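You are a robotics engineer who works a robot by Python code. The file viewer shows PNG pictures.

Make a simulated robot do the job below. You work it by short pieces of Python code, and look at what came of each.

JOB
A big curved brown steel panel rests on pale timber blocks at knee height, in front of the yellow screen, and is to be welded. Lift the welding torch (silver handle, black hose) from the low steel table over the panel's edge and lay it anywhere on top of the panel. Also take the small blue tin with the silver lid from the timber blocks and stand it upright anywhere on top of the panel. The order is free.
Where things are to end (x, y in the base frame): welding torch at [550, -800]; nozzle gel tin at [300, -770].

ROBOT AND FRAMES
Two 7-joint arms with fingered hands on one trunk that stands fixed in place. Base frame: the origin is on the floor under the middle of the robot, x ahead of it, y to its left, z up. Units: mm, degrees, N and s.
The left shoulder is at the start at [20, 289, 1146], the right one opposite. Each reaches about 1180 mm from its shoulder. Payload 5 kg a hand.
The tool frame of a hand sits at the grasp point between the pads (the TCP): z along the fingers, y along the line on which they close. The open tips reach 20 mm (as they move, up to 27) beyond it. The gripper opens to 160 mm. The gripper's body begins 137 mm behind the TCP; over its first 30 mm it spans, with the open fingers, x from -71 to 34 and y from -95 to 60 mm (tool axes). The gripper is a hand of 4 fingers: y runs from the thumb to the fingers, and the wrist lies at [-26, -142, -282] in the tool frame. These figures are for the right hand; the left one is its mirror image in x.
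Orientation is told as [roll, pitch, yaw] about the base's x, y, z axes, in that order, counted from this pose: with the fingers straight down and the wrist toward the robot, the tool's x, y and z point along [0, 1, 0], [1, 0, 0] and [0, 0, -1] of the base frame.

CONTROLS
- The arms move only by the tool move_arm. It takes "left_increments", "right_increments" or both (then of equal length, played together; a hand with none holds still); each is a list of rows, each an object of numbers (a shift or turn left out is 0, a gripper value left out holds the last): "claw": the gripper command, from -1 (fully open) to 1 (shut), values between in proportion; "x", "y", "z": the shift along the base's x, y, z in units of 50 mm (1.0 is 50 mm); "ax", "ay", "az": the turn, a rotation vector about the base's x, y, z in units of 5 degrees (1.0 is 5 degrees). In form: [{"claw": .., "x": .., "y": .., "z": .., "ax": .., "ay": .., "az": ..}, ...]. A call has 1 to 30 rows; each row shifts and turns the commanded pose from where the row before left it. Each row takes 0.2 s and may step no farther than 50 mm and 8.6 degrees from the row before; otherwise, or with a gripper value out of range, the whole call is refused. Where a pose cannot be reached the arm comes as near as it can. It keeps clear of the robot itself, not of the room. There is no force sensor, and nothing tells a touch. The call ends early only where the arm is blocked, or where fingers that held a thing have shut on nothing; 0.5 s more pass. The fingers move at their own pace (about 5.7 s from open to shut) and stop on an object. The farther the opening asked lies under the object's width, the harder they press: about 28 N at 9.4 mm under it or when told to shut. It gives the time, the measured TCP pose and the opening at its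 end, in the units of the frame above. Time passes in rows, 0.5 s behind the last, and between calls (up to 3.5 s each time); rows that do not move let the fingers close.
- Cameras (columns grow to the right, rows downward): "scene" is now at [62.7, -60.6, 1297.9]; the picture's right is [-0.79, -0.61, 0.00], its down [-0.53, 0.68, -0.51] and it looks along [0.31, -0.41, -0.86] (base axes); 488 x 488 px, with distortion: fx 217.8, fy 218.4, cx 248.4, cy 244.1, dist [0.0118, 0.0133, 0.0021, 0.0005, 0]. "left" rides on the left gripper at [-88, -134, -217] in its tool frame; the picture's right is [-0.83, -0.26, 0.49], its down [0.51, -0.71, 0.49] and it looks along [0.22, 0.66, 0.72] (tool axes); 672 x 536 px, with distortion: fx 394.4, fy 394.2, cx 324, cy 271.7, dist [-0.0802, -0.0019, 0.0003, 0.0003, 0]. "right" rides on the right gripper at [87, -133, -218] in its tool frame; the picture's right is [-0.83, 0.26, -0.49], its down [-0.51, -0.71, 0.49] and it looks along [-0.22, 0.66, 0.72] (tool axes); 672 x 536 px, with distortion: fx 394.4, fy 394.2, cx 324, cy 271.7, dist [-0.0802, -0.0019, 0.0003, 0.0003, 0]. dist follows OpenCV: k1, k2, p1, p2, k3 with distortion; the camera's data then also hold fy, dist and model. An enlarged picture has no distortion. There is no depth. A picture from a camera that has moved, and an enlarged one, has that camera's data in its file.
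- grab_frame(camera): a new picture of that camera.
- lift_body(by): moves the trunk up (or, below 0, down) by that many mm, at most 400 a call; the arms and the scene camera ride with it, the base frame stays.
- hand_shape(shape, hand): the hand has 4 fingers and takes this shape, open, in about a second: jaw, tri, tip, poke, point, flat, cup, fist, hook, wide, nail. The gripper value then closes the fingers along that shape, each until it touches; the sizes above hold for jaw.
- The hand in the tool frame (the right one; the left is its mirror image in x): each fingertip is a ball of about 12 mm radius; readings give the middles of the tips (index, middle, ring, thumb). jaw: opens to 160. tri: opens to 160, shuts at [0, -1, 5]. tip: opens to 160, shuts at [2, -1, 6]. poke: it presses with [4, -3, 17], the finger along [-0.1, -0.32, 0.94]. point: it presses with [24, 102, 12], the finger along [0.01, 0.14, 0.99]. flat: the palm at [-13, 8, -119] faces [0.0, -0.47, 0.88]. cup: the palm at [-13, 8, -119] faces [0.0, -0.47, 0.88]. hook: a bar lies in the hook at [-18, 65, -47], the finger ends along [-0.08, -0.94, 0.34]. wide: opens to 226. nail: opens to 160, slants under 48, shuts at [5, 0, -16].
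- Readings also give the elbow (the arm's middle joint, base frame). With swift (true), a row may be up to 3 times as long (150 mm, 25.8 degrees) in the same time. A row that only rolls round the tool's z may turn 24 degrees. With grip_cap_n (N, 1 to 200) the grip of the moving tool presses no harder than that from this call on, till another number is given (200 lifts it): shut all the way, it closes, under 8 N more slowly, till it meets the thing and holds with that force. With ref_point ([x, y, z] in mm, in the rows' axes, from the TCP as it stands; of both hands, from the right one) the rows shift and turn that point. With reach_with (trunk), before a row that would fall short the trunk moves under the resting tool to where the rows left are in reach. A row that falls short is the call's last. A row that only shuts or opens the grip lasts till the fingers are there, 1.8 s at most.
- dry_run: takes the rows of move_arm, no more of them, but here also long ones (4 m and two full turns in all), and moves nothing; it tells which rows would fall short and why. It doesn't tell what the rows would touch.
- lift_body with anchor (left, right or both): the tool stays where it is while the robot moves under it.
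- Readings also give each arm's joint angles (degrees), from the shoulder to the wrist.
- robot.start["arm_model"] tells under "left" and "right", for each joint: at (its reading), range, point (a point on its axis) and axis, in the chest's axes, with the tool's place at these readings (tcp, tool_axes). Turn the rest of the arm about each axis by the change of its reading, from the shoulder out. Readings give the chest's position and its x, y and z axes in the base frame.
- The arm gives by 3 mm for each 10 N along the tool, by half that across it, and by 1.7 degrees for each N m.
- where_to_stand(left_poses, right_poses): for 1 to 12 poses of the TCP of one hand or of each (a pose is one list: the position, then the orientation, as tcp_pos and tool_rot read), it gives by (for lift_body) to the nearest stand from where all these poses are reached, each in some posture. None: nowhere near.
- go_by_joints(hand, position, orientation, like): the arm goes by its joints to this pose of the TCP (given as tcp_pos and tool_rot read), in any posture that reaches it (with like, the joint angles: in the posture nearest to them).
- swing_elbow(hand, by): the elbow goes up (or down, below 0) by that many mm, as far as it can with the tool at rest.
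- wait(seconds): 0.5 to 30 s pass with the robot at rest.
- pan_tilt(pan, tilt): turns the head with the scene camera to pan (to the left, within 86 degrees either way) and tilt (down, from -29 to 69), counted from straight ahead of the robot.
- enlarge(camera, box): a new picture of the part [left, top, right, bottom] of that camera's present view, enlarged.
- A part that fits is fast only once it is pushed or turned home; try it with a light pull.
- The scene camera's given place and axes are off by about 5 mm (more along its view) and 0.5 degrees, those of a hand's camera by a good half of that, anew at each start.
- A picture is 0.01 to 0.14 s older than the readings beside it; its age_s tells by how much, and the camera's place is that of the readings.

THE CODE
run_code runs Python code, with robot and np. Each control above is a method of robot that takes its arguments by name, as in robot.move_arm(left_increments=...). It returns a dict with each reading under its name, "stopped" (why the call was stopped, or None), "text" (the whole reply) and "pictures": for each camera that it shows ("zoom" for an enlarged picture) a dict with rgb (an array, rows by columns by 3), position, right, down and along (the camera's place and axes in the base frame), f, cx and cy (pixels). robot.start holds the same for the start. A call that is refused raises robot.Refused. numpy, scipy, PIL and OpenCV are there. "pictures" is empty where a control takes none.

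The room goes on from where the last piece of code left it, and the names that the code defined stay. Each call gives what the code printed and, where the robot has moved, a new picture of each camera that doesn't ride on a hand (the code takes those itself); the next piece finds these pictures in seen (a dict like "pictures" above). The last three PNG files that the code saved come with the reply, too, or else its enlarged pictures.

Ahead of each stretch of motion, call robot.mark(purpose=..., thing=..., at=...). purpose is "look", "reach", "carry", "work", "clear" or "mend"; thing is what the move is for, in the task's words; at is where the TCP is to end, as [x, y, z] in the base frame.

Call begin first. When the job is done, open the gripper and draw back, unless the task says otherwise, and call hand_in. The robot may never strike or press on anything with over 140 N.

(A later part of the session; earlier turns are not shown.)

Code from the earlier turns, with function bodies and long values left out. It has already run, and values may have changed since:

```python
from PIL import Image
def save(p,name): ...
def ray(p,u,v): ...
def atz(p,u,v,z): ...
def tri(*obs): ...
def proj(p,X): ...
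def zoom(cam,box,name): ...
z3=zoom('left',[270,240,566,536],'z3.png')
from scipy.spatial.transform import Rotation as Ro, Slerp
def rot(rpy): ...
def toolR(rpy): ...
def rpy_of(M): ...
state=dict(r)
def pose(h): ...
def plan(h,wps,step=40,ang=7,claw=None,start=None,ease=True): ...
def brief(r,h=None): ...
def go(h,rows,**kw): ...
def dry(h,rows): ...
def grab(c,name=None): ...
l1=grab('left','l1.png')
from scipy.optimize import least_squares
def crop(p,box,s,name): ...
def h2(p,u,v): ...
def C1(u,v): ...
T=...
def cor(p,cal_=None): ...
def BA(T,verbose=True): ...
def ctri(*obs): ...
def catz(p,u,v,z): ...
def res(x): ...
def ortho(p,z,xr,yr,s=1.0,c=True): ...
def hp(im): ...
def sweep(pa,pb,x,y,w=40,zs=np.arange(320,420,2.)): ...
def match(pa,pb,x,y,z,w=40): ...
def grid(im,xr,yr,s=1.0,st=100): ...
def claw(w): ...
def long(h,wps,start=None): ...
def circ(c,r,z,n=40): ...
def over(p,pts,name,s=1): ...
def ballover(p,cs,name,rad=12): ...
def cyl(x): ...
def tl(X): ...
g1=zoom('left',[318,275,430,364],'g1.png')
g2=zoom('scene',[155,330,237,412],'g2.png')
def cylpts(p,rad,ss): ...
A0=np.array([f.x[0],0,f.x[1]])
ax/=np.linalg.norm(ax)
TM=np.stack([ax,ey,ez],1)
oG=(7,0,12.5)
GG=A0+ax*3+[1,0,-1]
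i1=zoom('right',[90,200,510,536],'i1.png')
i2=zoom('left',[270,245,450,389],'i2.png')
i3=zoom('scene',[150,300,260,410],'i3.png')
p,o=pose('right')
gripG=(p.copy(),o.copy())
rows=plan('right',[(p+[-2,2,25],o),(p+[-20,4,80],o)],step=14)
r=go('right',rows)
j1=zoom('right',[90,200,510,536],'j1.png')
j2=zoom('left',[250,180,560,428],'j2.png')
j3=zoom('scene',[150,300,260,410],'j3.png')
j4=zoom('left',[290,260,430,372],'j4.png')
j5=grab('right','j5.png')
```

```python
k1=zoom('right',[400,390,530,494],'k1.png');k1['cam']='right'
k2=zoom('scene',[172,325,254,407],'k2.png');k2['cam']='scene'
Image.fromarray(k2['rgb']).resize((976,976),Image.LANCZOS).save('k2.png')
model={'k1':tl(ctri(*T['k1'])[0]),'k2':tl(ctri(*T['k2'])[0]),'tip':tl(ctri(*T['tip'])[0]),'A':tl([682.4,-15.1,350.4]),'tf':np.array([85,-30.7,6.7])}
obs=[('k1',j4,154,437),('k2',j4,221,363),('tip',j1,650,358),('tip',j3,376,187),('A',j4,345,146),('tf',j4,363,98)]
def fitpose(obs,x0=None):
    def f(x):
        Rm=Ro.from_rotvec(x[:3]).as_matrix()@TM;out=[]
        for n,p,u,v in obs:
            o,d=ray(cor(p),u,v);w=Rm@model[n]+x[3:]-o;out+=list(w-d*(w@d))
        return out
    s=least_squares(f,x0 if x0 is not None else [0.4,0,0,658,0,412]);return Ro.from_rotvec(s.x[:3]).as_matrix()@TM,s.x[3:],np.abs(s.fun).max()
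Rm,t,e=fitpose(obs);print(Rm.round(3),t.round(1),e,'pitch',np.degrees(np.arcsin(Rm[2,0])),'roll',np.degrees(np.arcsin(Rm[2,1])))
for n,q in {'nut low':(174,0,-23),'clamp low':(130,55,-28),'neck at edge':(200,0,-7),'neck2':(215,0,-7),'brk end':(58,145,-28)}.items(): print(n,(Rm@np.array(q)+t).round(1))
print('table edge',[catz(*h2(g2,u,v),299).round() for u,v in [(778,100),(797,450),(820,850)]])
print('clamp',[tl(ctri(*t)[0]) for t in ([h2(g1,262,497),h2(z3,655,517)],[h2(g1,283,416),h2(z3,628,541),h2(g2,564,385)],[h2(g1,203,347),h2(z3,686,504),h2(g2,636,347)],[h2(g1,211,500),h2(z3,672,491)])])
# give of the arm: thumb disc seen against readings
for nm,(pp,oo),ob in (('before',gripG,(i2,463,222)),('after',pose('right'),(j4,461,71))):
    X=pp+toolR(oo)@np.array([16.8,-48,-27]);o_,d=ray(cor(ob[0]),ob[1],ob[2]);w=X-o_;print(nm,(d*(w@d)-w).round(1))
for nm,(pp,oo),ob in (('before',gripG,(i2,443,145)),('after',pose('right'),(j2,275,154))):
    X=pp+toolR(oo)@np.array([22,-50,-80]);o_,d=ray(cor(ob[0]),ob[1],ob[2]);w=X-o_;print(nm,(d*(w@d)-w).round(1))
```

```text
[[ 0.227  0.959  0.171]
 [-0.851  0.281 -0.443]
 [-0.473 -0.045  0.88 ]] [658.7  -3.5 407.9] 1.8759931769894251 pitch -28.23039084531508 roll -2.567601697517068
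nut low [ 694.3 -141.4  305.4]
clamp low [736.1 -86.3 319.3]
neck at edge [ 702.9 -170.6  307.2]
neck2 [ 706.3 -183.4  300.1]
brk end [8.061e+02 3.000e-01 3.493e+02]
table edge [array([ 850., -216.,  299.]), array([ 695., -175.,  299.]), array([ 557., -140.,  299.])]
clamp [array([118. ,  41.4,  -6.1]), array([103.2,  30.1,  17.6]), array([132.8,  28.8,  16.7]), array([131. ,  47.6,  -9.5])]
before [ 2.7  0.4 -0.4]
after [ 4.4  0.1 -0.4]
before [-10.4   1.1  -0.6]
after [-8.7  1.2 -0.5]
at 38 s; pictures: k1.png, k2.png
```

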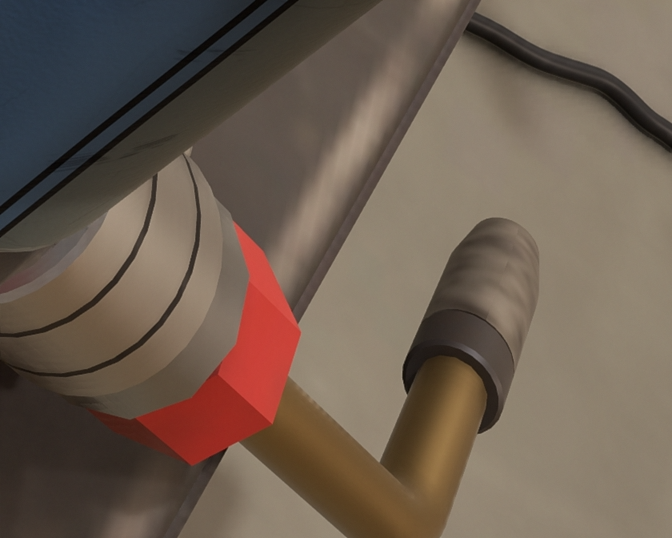

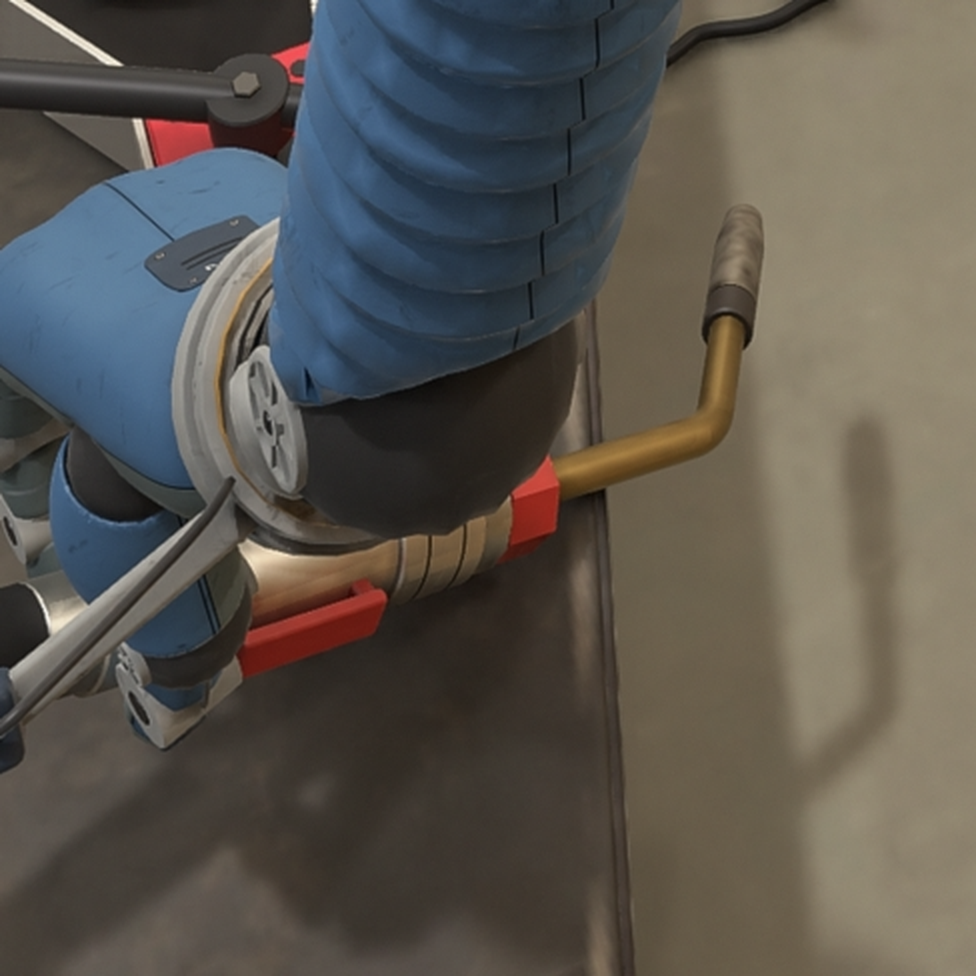

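```python
robot.mark(purpose='mend',thing='welding torch',at=[642,18,333])
rows=plan('right',[((647,14,362),gripG[1]),((642,18,333),gripG[1])],step=13)
r=go('right',rows);print(r['right_fingertips'])
m1=zoom('right',[90,200,510,536],'m1.png');m1['cam']='right'
m2=zoom('left',[290,250,470,394],'m2.png');m2['cam']='left'
m3=zoom('scene',[145,310,255,420],'m3.png');m3['cam']='scene'
```

```text
right [647.8, 19.7, 335.1] [6.8, -0.1, 12.6] w 29.0 q [76.2, -14.2, 8.9, 66.8, 7.4, 28.3, -10.4] elbow [432.3, -173.9, 1011.7]
clock 40.6 stopped None chest [10.2, 3.8, 1144.2]
[[10.9, 26.7, 7.1], [-18.8, 26.2, 6.3], [-49.2, 25.8, 0.8], [1.0, -31.2, 5.4]]
at 41 s; pictures: scene, m1.png, m2.png, m3.png
```

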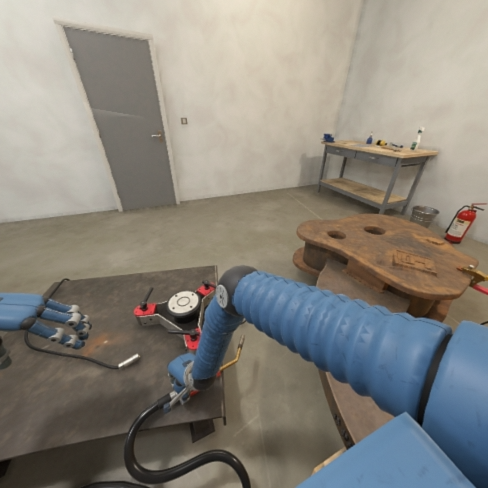

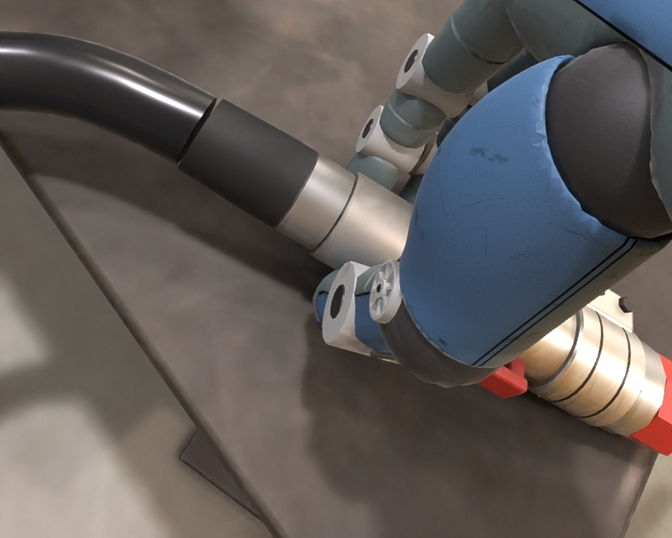

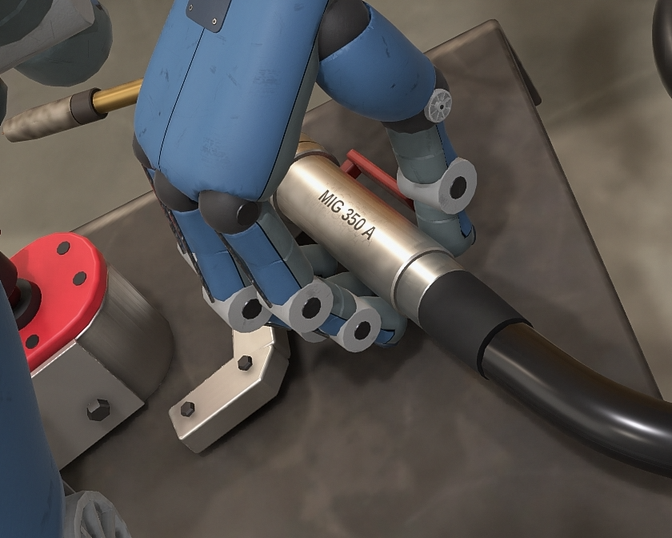

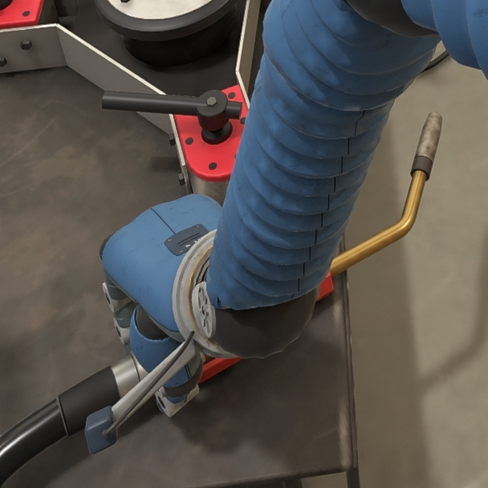

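```python
model['k3']=tl(ctri(*T['k3'])[0]);model['k4']=tl(ctri(*T['k4'])[0]);model['te']=np.array([27.9,-28.8,3.5])
def show(obs,x0):
    Rm,t,e=fitpose(obs,x0);print(t.round(1),round(e,1),'pitch',np.degrees(np.arcsin(Rm[2,0])).round(1),'roll',np.degrees(np.arcsin(Rm[2,1])).round(1),'yaw',np.degrees(np.arctan2(Rm[0,0],-Rm[1,0])).round(1));return Rm,t
Rm,t=show([('k1',m2,187,409),('k2',m2,244,363),('tip',m3,435,110),('tip',m2,1,133),('A',m2,370,235),('tf',m2,352,151),('k3',m1,627,303)],[0,0,0,648,22,333])
for n,q in {'nut low':(174,0,-23),'collar low':(100,0,-23),'clamp low':(130,55,-28),'brk corner':(25,97,-28),'brk end':(58,145,-28)}.items(): print(n,(Rm@np.array(q)+t).round(1),(TM@np.array(q)+A0).round(1))
```

```text
[646.4  23.4 338.8] 0.9 pitch -4.3 roll -1.8 yaw 9.7
nut low [ 674.6 -146.1  302.9] [ 716.  -168.6  299.7]
collar low [662.1 -73.3 308.4] [699.9 -96.4 303.2]
clamp low [721.1 -93.1 299.4] [ 760.1 -113.5  296.8]
brk corner [744.9  17.3 305.9] [778.3  -2.  301.7]
brk end [797.7  -7.  301.9] [832.3 -23.8 300.2]
at 41 s; pictures: none, as the robot has not moved
```

```python
def grasp_pose(Rm,t,psi=25,b=0.15,c=0.13,th=(103.5,-34,-6),h=43):
    n=np.array([-b,-c,1.]);n/=np.linalg.norm(n)
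    y=np.array([-np.sin(np.radians(psi)),np.cos(np.radians(psi)),0]);y[2]=b*y[0]+c*y[1];y/=np.linalg.norm(y)
    z=-n;x=np.cross(y,z);Ml=np.stack([x,y,z],1)
    base=np.array(th)-z*5.2
    ds=np.arange(120,30,-.1)
    di=next(d for d in ds if np.linalg.norm((base+Ml@[10.5,d,6])[1:])<31.5)
    tcp=base+y*(di/2+1)
    print('index travel',di.round(1),'index',(base+Ml@[10.5,di,6]).round(1),'mid',(base+Ml@[-18.8,63,6.3]).round(1),'ring',(base+Ml@[-48,63,1]).round(1))
    print('open',[(tcp+Ml@q).round(1) for q in ([10,h,6],[-18.8,h,6.2],[-48,h,.5],[0,-h-2,5.2])])
    return Rm@tcp+t,rpy_of(Rm@Ml)
G2,o2=grasp_pose(Rm,t);print(G2,o2)
p,o=pose('right')
rows=[{'z':-0.08},{'claw':claw(62)}]+plan('right',[(p+[0,0,45],o),(G2+[0,0,58],o2)],step=20,ang=6,start=(p+[0,0,-4],o))
dry('right',rows)
robot.mark(purpose='mend',thing='welding torch',at=G2.round().tolist())
r=go('right',rows);print(r['right_fingertips'])
n1=zoom('right',[90,200,510,536],'n1.png');n1['cam']='right'
n2=zoom('left',[290,240,470,384],'n2.png');n2['cam']='left'
n3=zoom('scene',[145,310,255,420],'n3.png');n3['cam']='scene'
```

```text
index travel 76.6 index [61.9 31.2 -4.6] mid [93.9 30.8 -0.1] ring [119.2  42.   10.5]
open [array([59.9, 36.5, -4.2]), array([85.7, 48.2,  1. ]), array([111. ,  59.4,  12.1]), array([105.9, -39.2,  -6.3])]
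[661.77785041 -61.18903733 333.54025561] [-6.13932872 -3.26217687 34.48818486]
10 every row is in reach
right fingertips at the last pose, as now bent (base frame): [[674.0, -39.0, 381.0], [690.0, -64.0, 386.0], [706.0, -89.0, 394.0], [633.0, -79.0, 382.0]]
right [656.8, -61.9, 387.9] [-6.0, -2.7, 34.4] w 62.4 q [85.0, -8.5, 7.7, 79.6, -10.6, 33.3, -20.6] elbow [459.1, -217.0, 1073.9]
clock 44.1 stopped None chest [10.5, 2.4, 1144.2]
[[10.6, 43.2, 5.8], [-18.7, 43.7, 5.9], [-48.4, 44.0, 0.6], [-0.1, -45.9, 5.8]]
at 44 s; pictures: scene, n1.png, n2.png, n3.png
```

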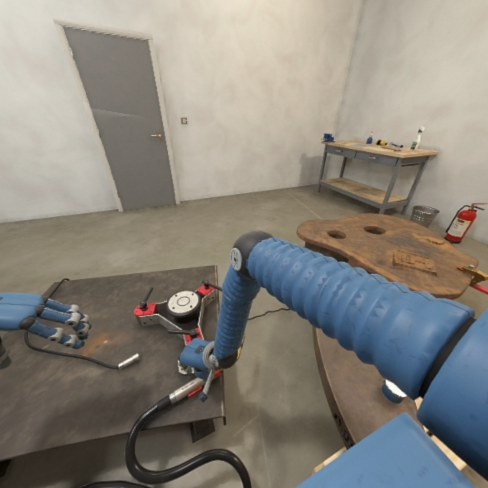

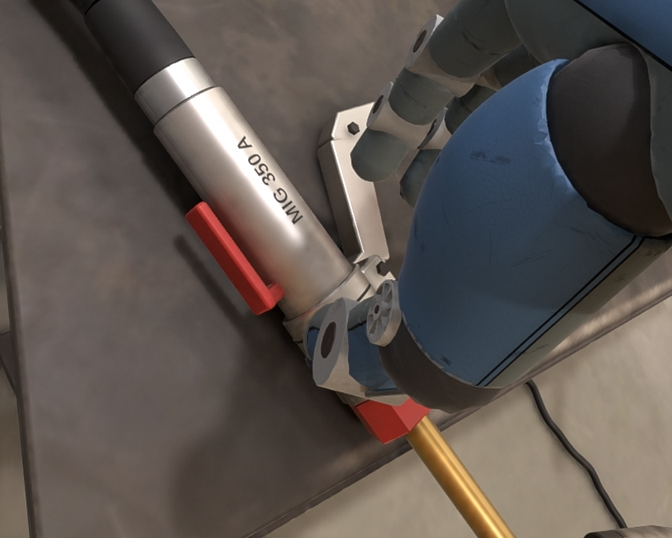

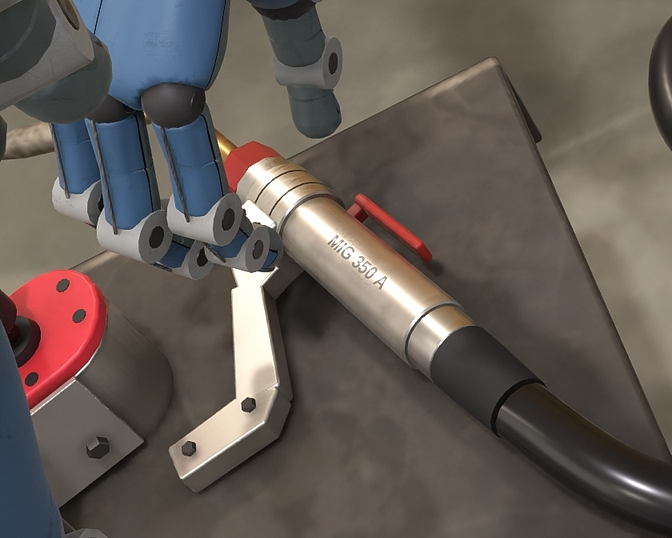

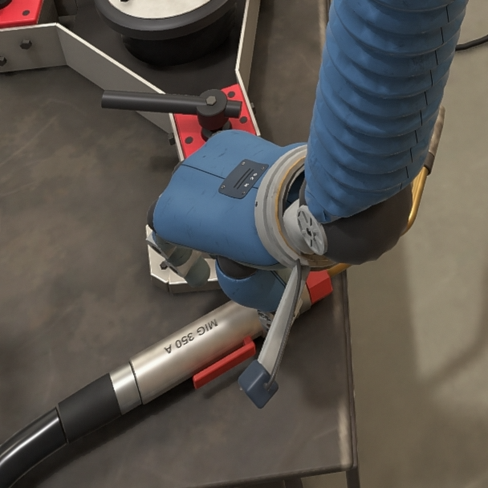

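```python
obs=[('k1',n2,188,448),('k2',n2,248,404),('tip',n3,440,107),('A',n2,381,283),('tf',n2,360,195),('A',n3,168,349),('k2',n3,163,264),('k2',n1,352,128),('A',n1,245,143),('k4',n1,383,268)]
Rm,t=show(obs,[0,0,0,648,22,333])
for n,pp,u,v in obs:
    o_,d=ray(cor(pp),u,v);w=Rm@model[n]+t-o_;print(n,pp['cam'],(Rm.T@(d*(w@d)-w)).round(1))
def loc(pp,u,v,zl):
    o_,d=ray(cor(pp),u,v);ol=Rm.T@(o_-t);dl=Rm.T@d;return (ol+dl*(zl-ol[2])/dl[2]).round(1)
print('trigger front top',loc(n1,277,300,6),'rear top',loc(n1,203,203,6),'collar edge',loc(n1,283,321,-10),loc(n1,355,265,10),'clamp corner',loc(n1,374,256,18))
G2,o2=grasp_pose(Rm,t);print(G2,o2)
A0s,axs=A0,ax;A0,ax=t,Rm[:,0]
over(n1,np.vstack([cylpts(n1,20,np.arange(-30,100,10)),cylpts(n1,23,[97,110,120,130])]),'n1.png',2)
A0,ax=A0s,axs
```

```text
[646.9  24.7 329.4] 2.1 pitch -1.6 roll -0.2 yaw 8.5
k1 left [-0.4 -0.5 -0.4]
k2 left [-0.4 -0.3 -0.4]
tip scene [ 0.5 -0.5 -0.1]
A left [-0.5 -0.4 -0.4]
tf left [-0.6 -0.  -0.6]
A scene [ 1.9 -1.4 -0.7]
k2 scene [0.7 0.3 0.2]
k2 right [-0.9  0.5  0.6]
A right [0.  0.8 0.6]
k4 right [-0.2  1.5  1.2]
trigger front top [ 85.9 -25.1   6. ] rear top [ 27.6 -27.7   6. ] collar edge [ 98.4 -19.6 -10. ] [99.6 22.2 10. ] clamp corner [101.6  29.7  18. ]
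index travel 76.6 index [61.9 31.2 -4.6] mid [93.9 30.8 -0.1] ring [119.2  42.   10.5]
open [array([59.9, 36.5, -4.2]), array([85.7, 48.2,  1. ]), array([111. ,  59.4,  12.1]), array([105.9, -39.2,  -6.3])]
[660.56058283 -60.37426883 328.26245077] [-9.28402345 -3.64828005 33.45054776]
at 44 s; pictures: n1.png
```

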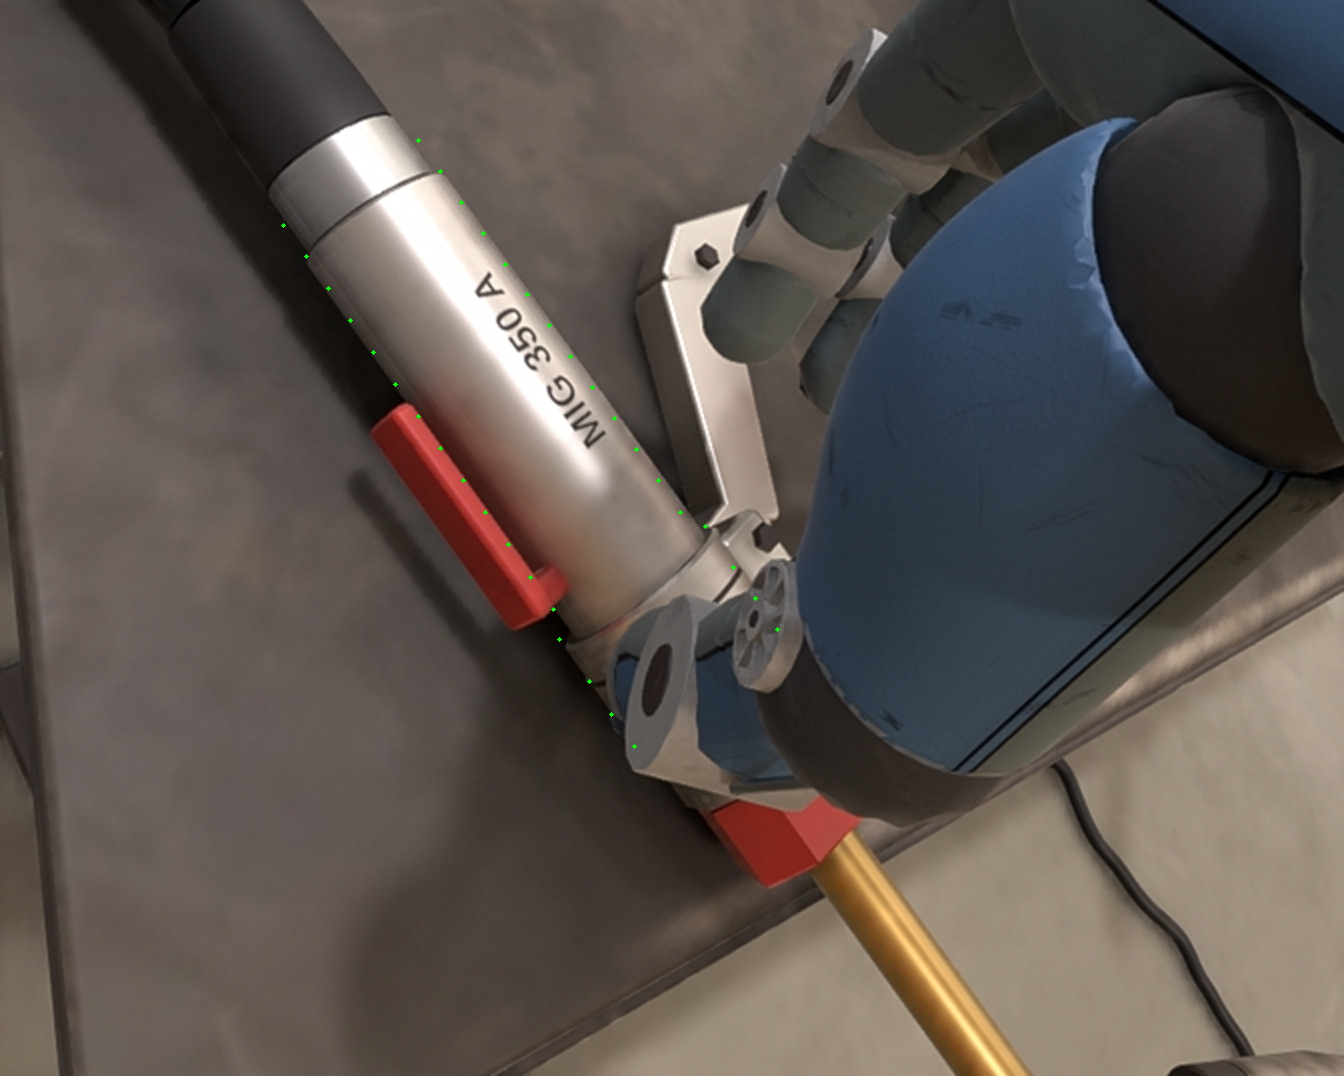

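```python
t=t+[1,0,0.6];G2=G2+[1,0,0.6]
rows=plan('right',[(G2+[0,0,32],o2),(G2+[0.5,0,-1.5],o2)],step=15)
r=go('right',rows);print(r['right_fingertips'])
def tipsl(Rm,t):
    p,o=pose('right');M=toolR(o);print([(Rm.T@(p+M@np.array(q)-t)).round(1) for q in state['right_fingertips']])
tipsl(Rm,t)
q1=zoom('right',[90,200,510,536],'q1.png');q1['cam']='right'
q2=zoom('left',[290,240,470,384],'q2.png');q2['cam']='left'
```

```text
right [663.6, -59.4, 332.0] [-9.5, -3.9, 33.3] w 62.6 q [76.7, -11.9, 3.9, 69.8, -4.7, 34.4, -23.2] elbow [436.0, -193.6, 1011.6]
clock 45.6 stopped None chest [8.7, 3.9, 1143.7]
[[10.6, 43.2, 5.8], [-19.4, 42.7, 5.3], [-48.4, 44.0, 0.6], [-0.1, -46.0, 4.3]]
[array([58.6, 38.7, -0.8]), array([85.6, 50.2,  5.4]), array([110.4,  62.5,  15.6]), array([105.4, -38. ,  -2.5])]
at 46 s; pictures: scene, q1.png, q2.png
```

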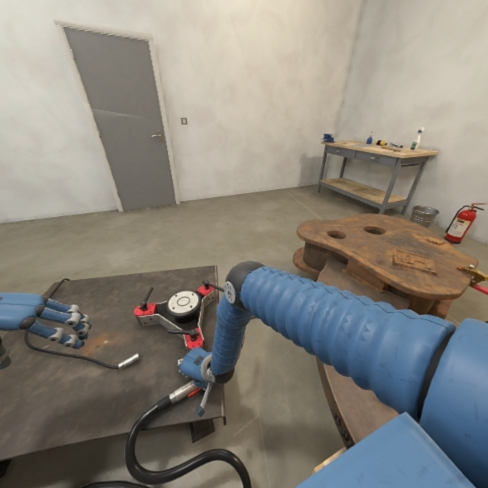

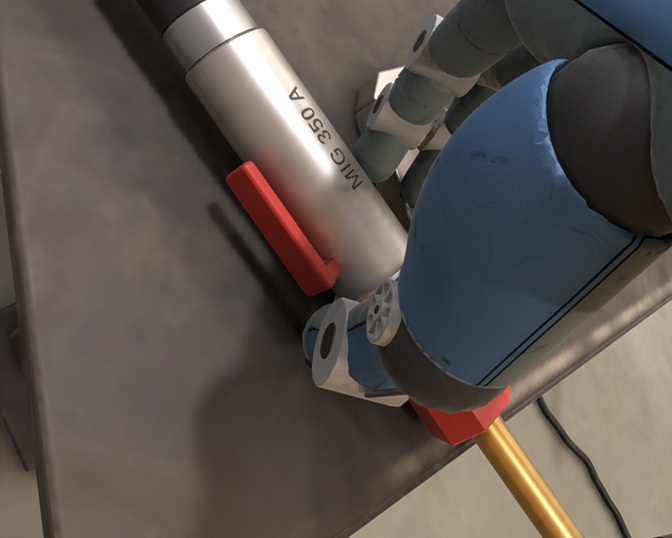

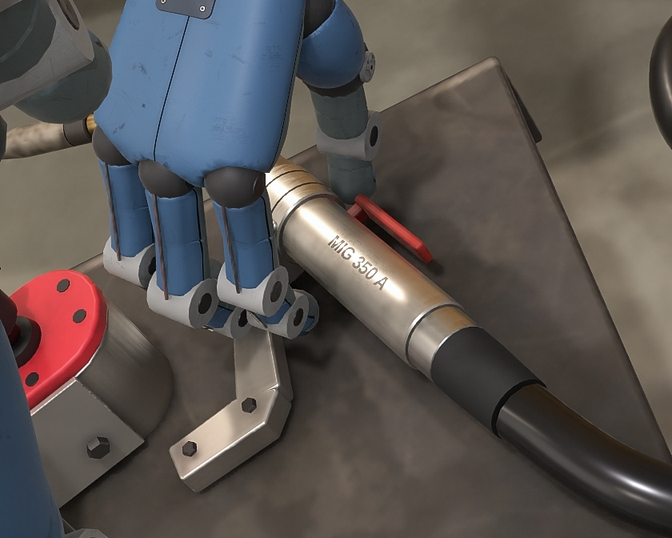

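```python
r=go('right',[{'x':-1/50,'z':-2/50,'claw':claw(56)},{'x':-1/50,'z':-2.5/50,'claw':claw(52)},{'claw':1.0}]);print(r['right_fingertips'])
tipsl(Rm,t)
q3=zoom('right',[90,200,510,536],'q3.png');q3['cam']='right'
q4=zoom('left',[290,240,470,384],'q4.png');q4['cam']='left'
q5=zoom('scene',[145,310,255,420],'q5.png');q5['cam']='scene'
```

```text
right [661.0, -59.4, 325.9] [-9.3, -4.0, 33.0] w 51.4 q [75.9, -11.9, 3.8, 69.1, -4.5, 34.6, -23.2] elbow [435.3, -194.6, 1003.5]
clock 46.7 stopped None chest [9.0, 3.8, 1143.6]
[[10.5, 37.6, 6.3], [-19.0, 35.3, 3.8], [-47.9, 34.7, 0.2], [0.8, -32.4, 3.2]]
[array([61.1, 31.3, -7.6]), array([88.2, 40.6,  0.2]), array([113.8,  51.1,   9.1]), array([ 98.4, -28.8,  -7. ])]
at 47 s; pictures: scene, q3.png, q4.png, q5.png
```

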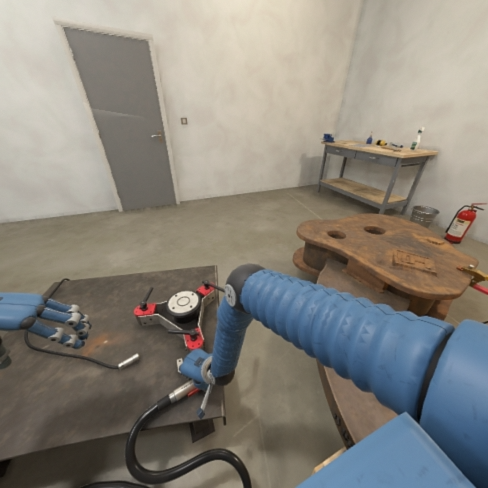

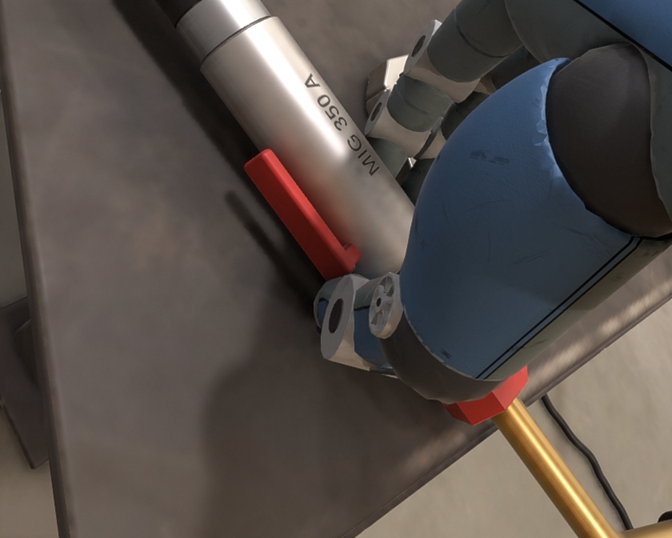

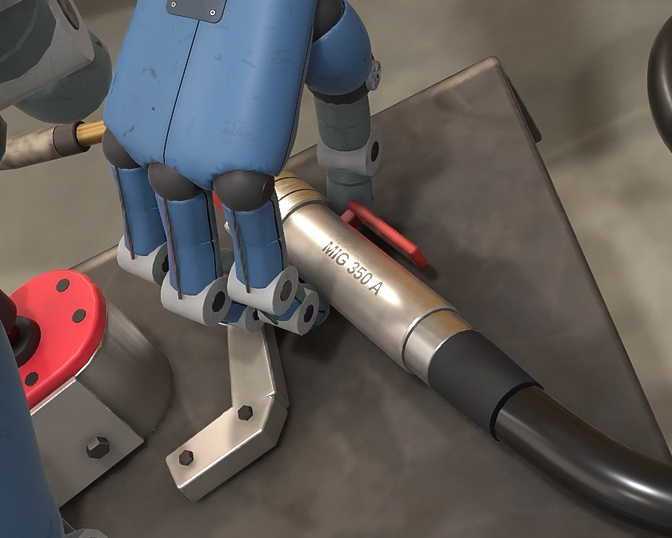

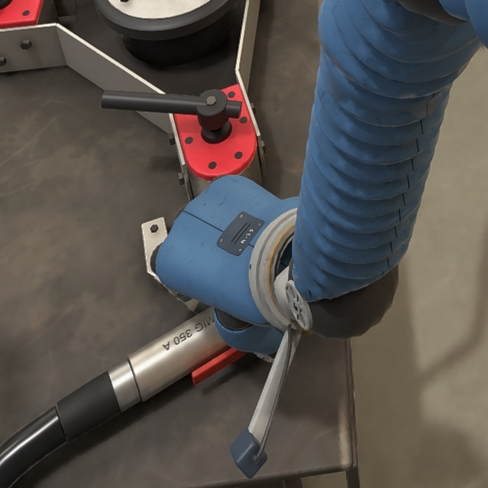

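```python
p,o=pose('right');grip2=(p.copy(),o.copy())
robot.mark(purpose='carry',thing='welding torch',at=[552,-815,386])
rows=[{'claw':1.0}]+plan('right',[(p+[-2,0,20],o),(p+[-10,0,55],o)],step=12)
r=go('right',rows);print(r['right_fingertips'])
u1=zoom('right',[90,200,510,536],'u1.png');u1['cam']='right'
u2=zoom('left',[290,240,470,384],'u2.png');u2['cam']='left'
u3=zoom('scene',[145,310,255,420],'u3.png');u3['cam']='scene'
```

```text
right [651.0, -60.8, 377.1] [-9.5, -3.2, 33.2] w 43.7 q [83.9, -13.0, 4.5, 80.2, -2.7, 37.3, -23.2] elbow [449.6, -186.1, 1064.8]
clock 48.7 stopped None chest [10.3, 2.1, 1144.1]
[[10.4, 39.4, 7.1], [-18.5, 33.5, 5.2], [-48.4, 30.5, 0.4], [0.4, -32.2, 3.8]]
at 49 s; pictures: scene, u1.png, u2.png, u3.png
```

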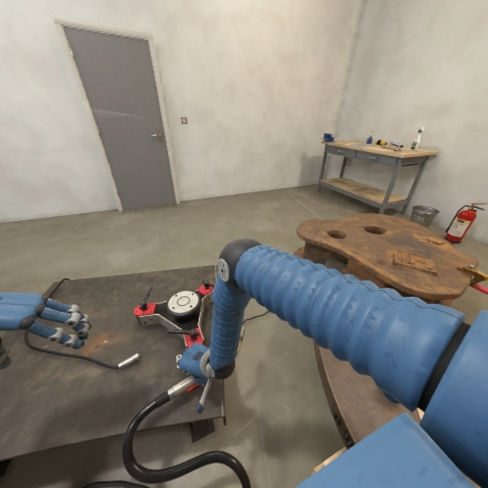

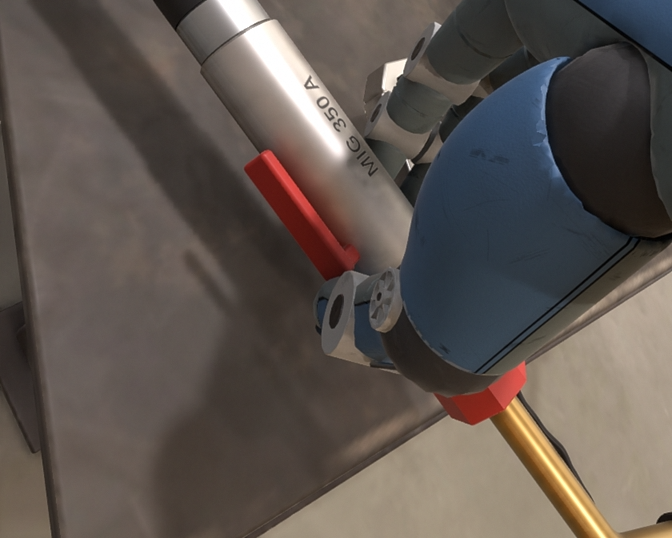

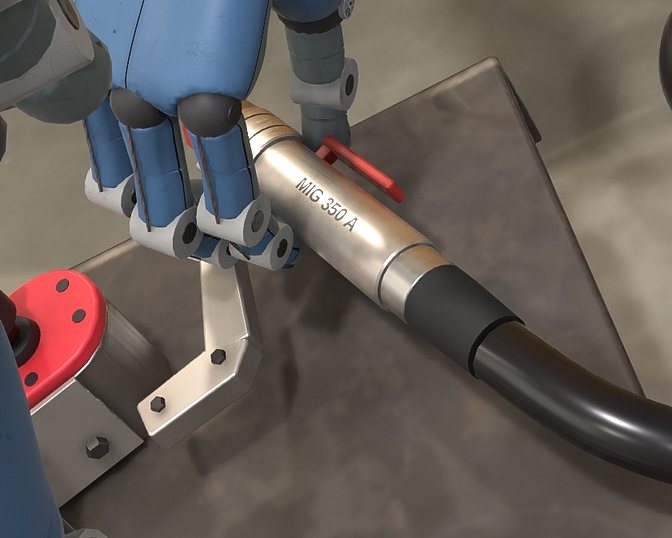

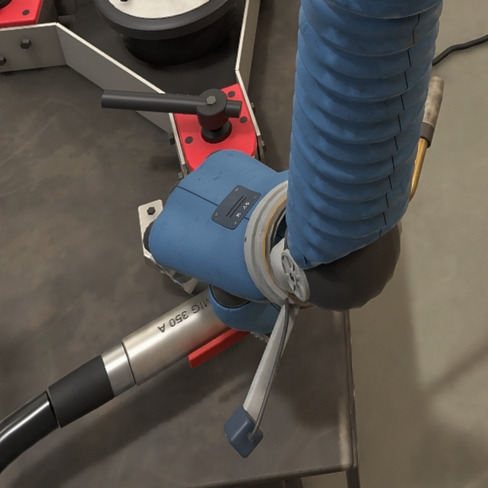

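```python
obs=[('k1',u2,157,404),('k2',u2,218,356),('tip',u3,437,76),('A',u2,352,226),('tf',u2,329,137),('k1',u3,151,211),('A',u1,311,84)]
Rm,t=show(obs,[0,0,0,640,22,380]);tipsl(Rm,t)
p,o=pose('right');M=toolR(o);inR,inT=M.T@Rm,M.T@(t-p)
oc=grip2[1];Mc=toolR(oc)
ref=Mc@(inR@np.array([65,5,0])+inT);print('ref offset',ref)
PT=np.array([550-ref[0],-800-ref[1],386]);print(PT)
for n,q in {'rear':(-83,0,0),'tip':model['tip'],'k1':model['k1']}.items(): print(n,(PT+Mc@(inR@np.array(q)+inT)).round())
dry('right',long('right',[((590,-90,440),oc),((560,-400,462),oc),(PT+[0,0,60],oc),(PT,oc),(PT+[0,0,-8],oc)]))
print(robot.where_to_stand(right_poses=[list(map(float,list(PT)+list(oc)))])['text'])
```

```text
[639.2  24.  375.4] 1.2 pitch 0.4 roll -1.3 yaw 9.8
[array([61.4, 30.2, -4.6]), array([89.8, 35.5,  1.7]), array([117.6,  43.5,  11.1]), array([ 98.4, -31.9,  -5.3])]
ref offset [ 4.27169721 21.59926276 -1.09056234]
[ 545.72830279 -821.59926276  386.        ]
rear [ 520. -655.  385.]
tip [  712. -1097.   374.]
k1 [ 675. -759.  378.]
5 right hand would fall short: row 5 (row 5: the arm is stretched; short by 8.0 mm and 0.0 degrees; the last pose is in reach with the trunk moved by -50.0 mm; with reach_with the robot looks for a place from which the rows are in reach)
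right fingertips at the last pose, as now bent (base frame): [[573.0, -794.0, 374.0], [585.0, -820.0, 379.0], [597.0, -845.0, 389.0], [518.0, -840.0, 372.0]]
by: -100.0
at 49 s; pictures: scene
```

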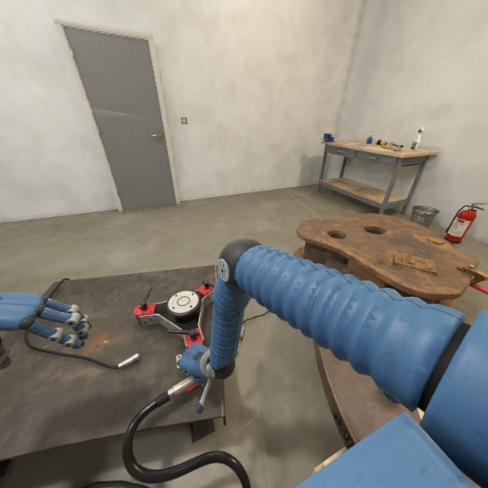

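```python
robot.mark(purpose='carry',thing='welding torch',at=PT.round().tolist())
rows=plan('right',[((605,-80,440),oc),((570,-200,470),oc),((555,-420,470),oc)],step=24)
r=go('right',rows);print(r['right_fingertips'])
v1=zoom('right',[90,200,510,536],'v1.png');v1['cam']='right'
v2=grab('left','v2.png');v2['cam']='left'
```

```text
right [556.1, -420.8, 471.7] [-8.9, -4.5, 33.0] w 27.4 q [96.2, 22.3, -8.2, 102.7, -44.8, 51.7, -14.6] elbow [432.4, -461.5, 1158.3]
clock 53.1 stopped stopped in row 19 (right hand): the held thing left the tool; the commanded pose is now the measured one chest [9.6, -0.8, 1146.7]
[[11.4, 23.7, 4.3], [-19.0, 27.7, 6.0], [-47.5, 28.1, -0.1], [-0.1, -18.7, 3.4]]
at 54 s; pictures: scene, v1.png, v2.png
```

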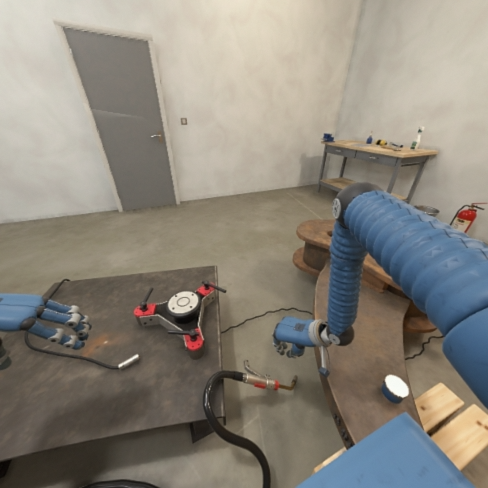

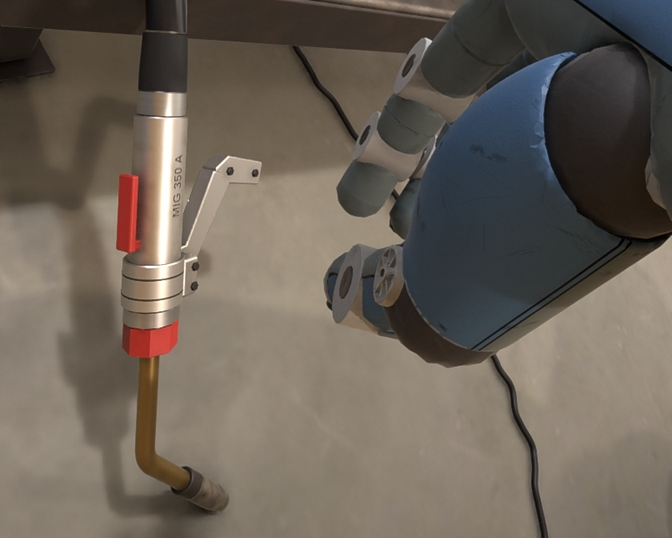

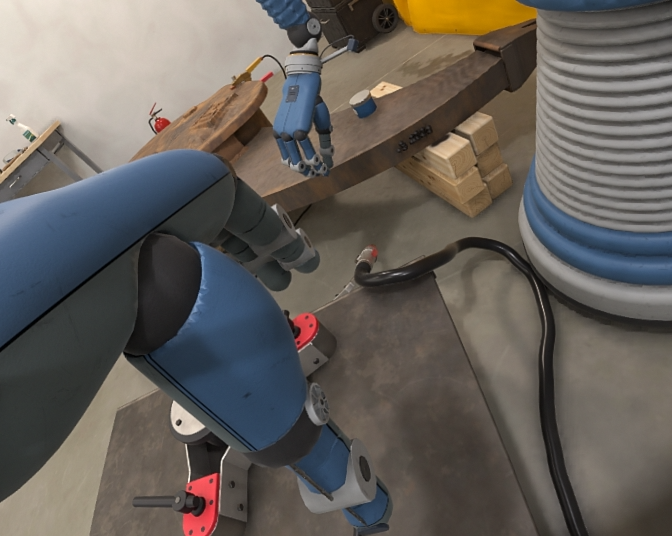

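```python
w0=grab('scene');w0['cam']='scene'
w1=zoom('right',[60,150,540,534],'w1.png');w1['cam']='right'
w2=zoom('left',[310,200,490,344],'w2.png');w2['cam']='left'
w3=zoom('scene',[195,335,315,455],'w3.png');w3['cam']='scene'
Image.fromarray(w3['rgb']).resize((976,976),Image.LANCZOS).save('w3.png')
```

```text
at 54 s; pictures: w1.png, w2.png, w3.png
```

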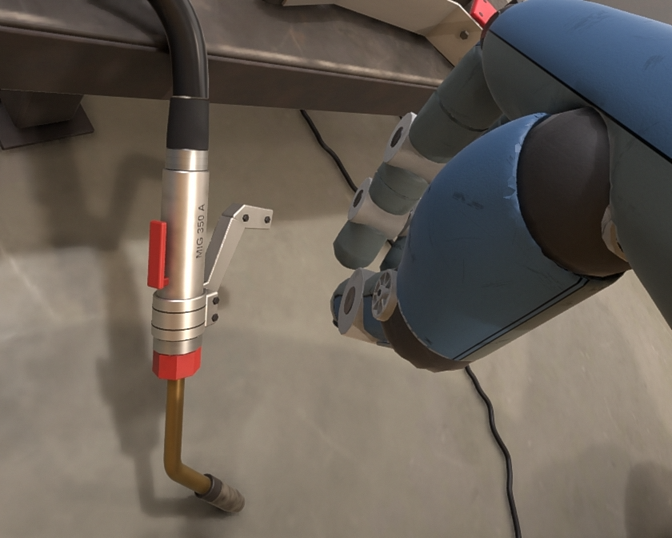

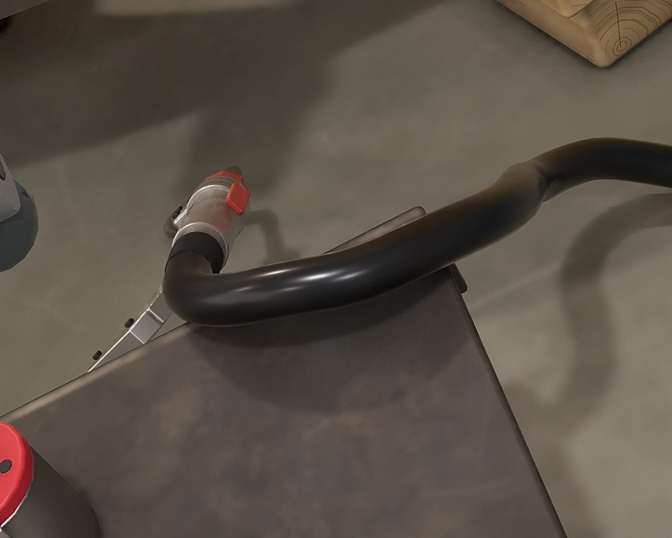

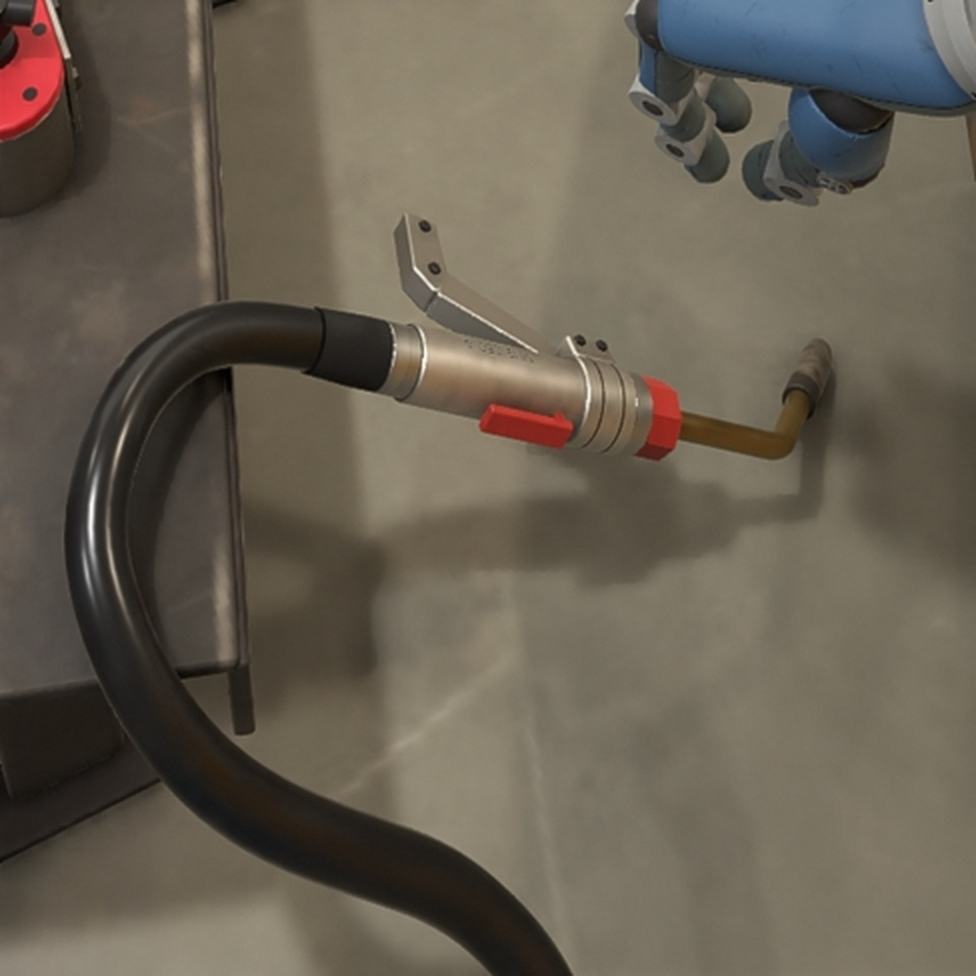

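```python
obs=[('k1',w1,267,219),('k2',w1,246,217),('k3',w1,215,317),('k4',w1,215,300),('A',w1,202,207),('k1',*h2(w3,425,226)),('k2',*h2(w3,434,268)),('k3',*h2(w3,602,346)),('k4',*h2(w3,580,342)),('k1',w2,97,355),('k2',w2,128,322),('tip',*h2(w3,820,340)),('tip',w1,243,507)]
Rm,t=show(obs,[0.6,0,0,620,-220,270])
for n,q in {'rear':(-83,0,0),'s40':(40,0,0),'s85':(85,0,0),'nut':(174,0,0),'bend':(272,0,0),'tip':model['tip'],'k1':model['k1']}.items(): print(n,(Rm@np.array(q)+t).round(1))
print(Rm.round(3))
for n,pp,u,v in obs:
    o_,d=ray(cor(pp),u,v);w=Rm@model[n]+t-o_;print(n,pp['cam'],(Rm.T@(d*(w@d)-w)).round(1))
print(state['text'])
print(robot.grab_frame(camera='right').keys())
```

```text
[ 628.1 -278.3  242.7] 1.9 pitch -31.2 roll -16.0 yaw -16.1
rear [ 647.8 -210.1  285.7]
s40 [ 618.6 -311.1  221.9]
s85 [ 608.  -348.1  198.6]
nut [ 586.8 -421.2  152.4]
bend [ 563.6 -501.7  101.6]
tip [ 645.3 -601.6    3.9]
k1 [ 745.6 -326.7  177.2]
[[-0.237  0.956  0.174]
 [-0.821 -0.102 -0.561]
 [-0.518 -0.276  0.809]]
k1 right [-0.8  0.5  0.4]
k2 right [-0.8  1.   1. ]
k3 right [-0.8  0.3 -0. ]
k4 right [-0.6 -0.1 -0.4]
A right [0.3 1.7 1.9]
k1 scene [ 0.8 -0.7 -0.2]
k2 scene [ 0.6 -0.5 -0.1]
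k3 scene [ 0.6 -1.2 -0.8]
k4 scene [ 0.6 -1.4 -1.2]
k1 left [ 0.1 -0.5 -1. ]
k2 left [-0.1  0.3 -0.2]
tip scene [-1.1  0.9 -0.3]
tip right [ 1.2 -0.3  1. ]
clock: 53.1
left_tcp_pos: [701.2, 330.7, 740.0]
left_tool_rot: [-0.2, -8.4, -100.0]
left_width: 159.6
left_shape: jaw
left_fingertips: [[-11.0, 90.9, 5.1], [19.2, 91.9, 6.3], [47.6, 93.1, -0.1], [0.0, -93.3, 2.3]]
left_joint angles: [105.0, 33.8, 30.4, 61.2, 1.8, -68.5, -117.6]
left_elbow: [395.8, 524.1, 1219.7]
right_tcp_pos: [556.1, -420.8, 471.7]
right_tool_rot: [-8.9, -4.5, 33.0]
right_width: 27.4
right_shape: jaw
right_fingertips: [[11.4, 23.7, 4.3], [-19.0, 27.7, 6.0], [-47.5, 28.1, -0.1], [-0.1, -18.7, 3.4]]
right_joint angles: [96.2, 22.3, -8.2, 102.7, -44.8, 51.7, -14.6]
right_elbow: [432.4, -461.5, 1158.3]
right joints allow a turn about the tool's z of: [360.0, -190.0]
trunk travel left (down, up): [-149.0, 541.0]
chest position: [9.6, -0.8, 1146.7]
chest axes: [[1.0, 0.0, -0.0083], [0.0, 1.0, 0.0], [0.0083, 0.0, 1.0]]
head pan, tilt: [-24.0, 31.0]
stopped in row 19 (right hand): the held thing left the tool; the commanded pose is now the measured one
dict_keys(['stopped', 'text', 'taken', 'pictures'])
at 54 s; pictures: none, as the robot has not moved
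```

```python
RmF,tF=Rm.copy(),t.copy()
x1=zoom('left',[330,200,670,472],'x1.png');x1['cam']='left'
x2=zoom('scene',[170,348,310,488],'x2.png');x2['cam']='scene'
crop(l1,(380,220,620,536),3,'x3.png')
```

```text
at 54 s; pictures: x1.png, x2.png, x3.png
```

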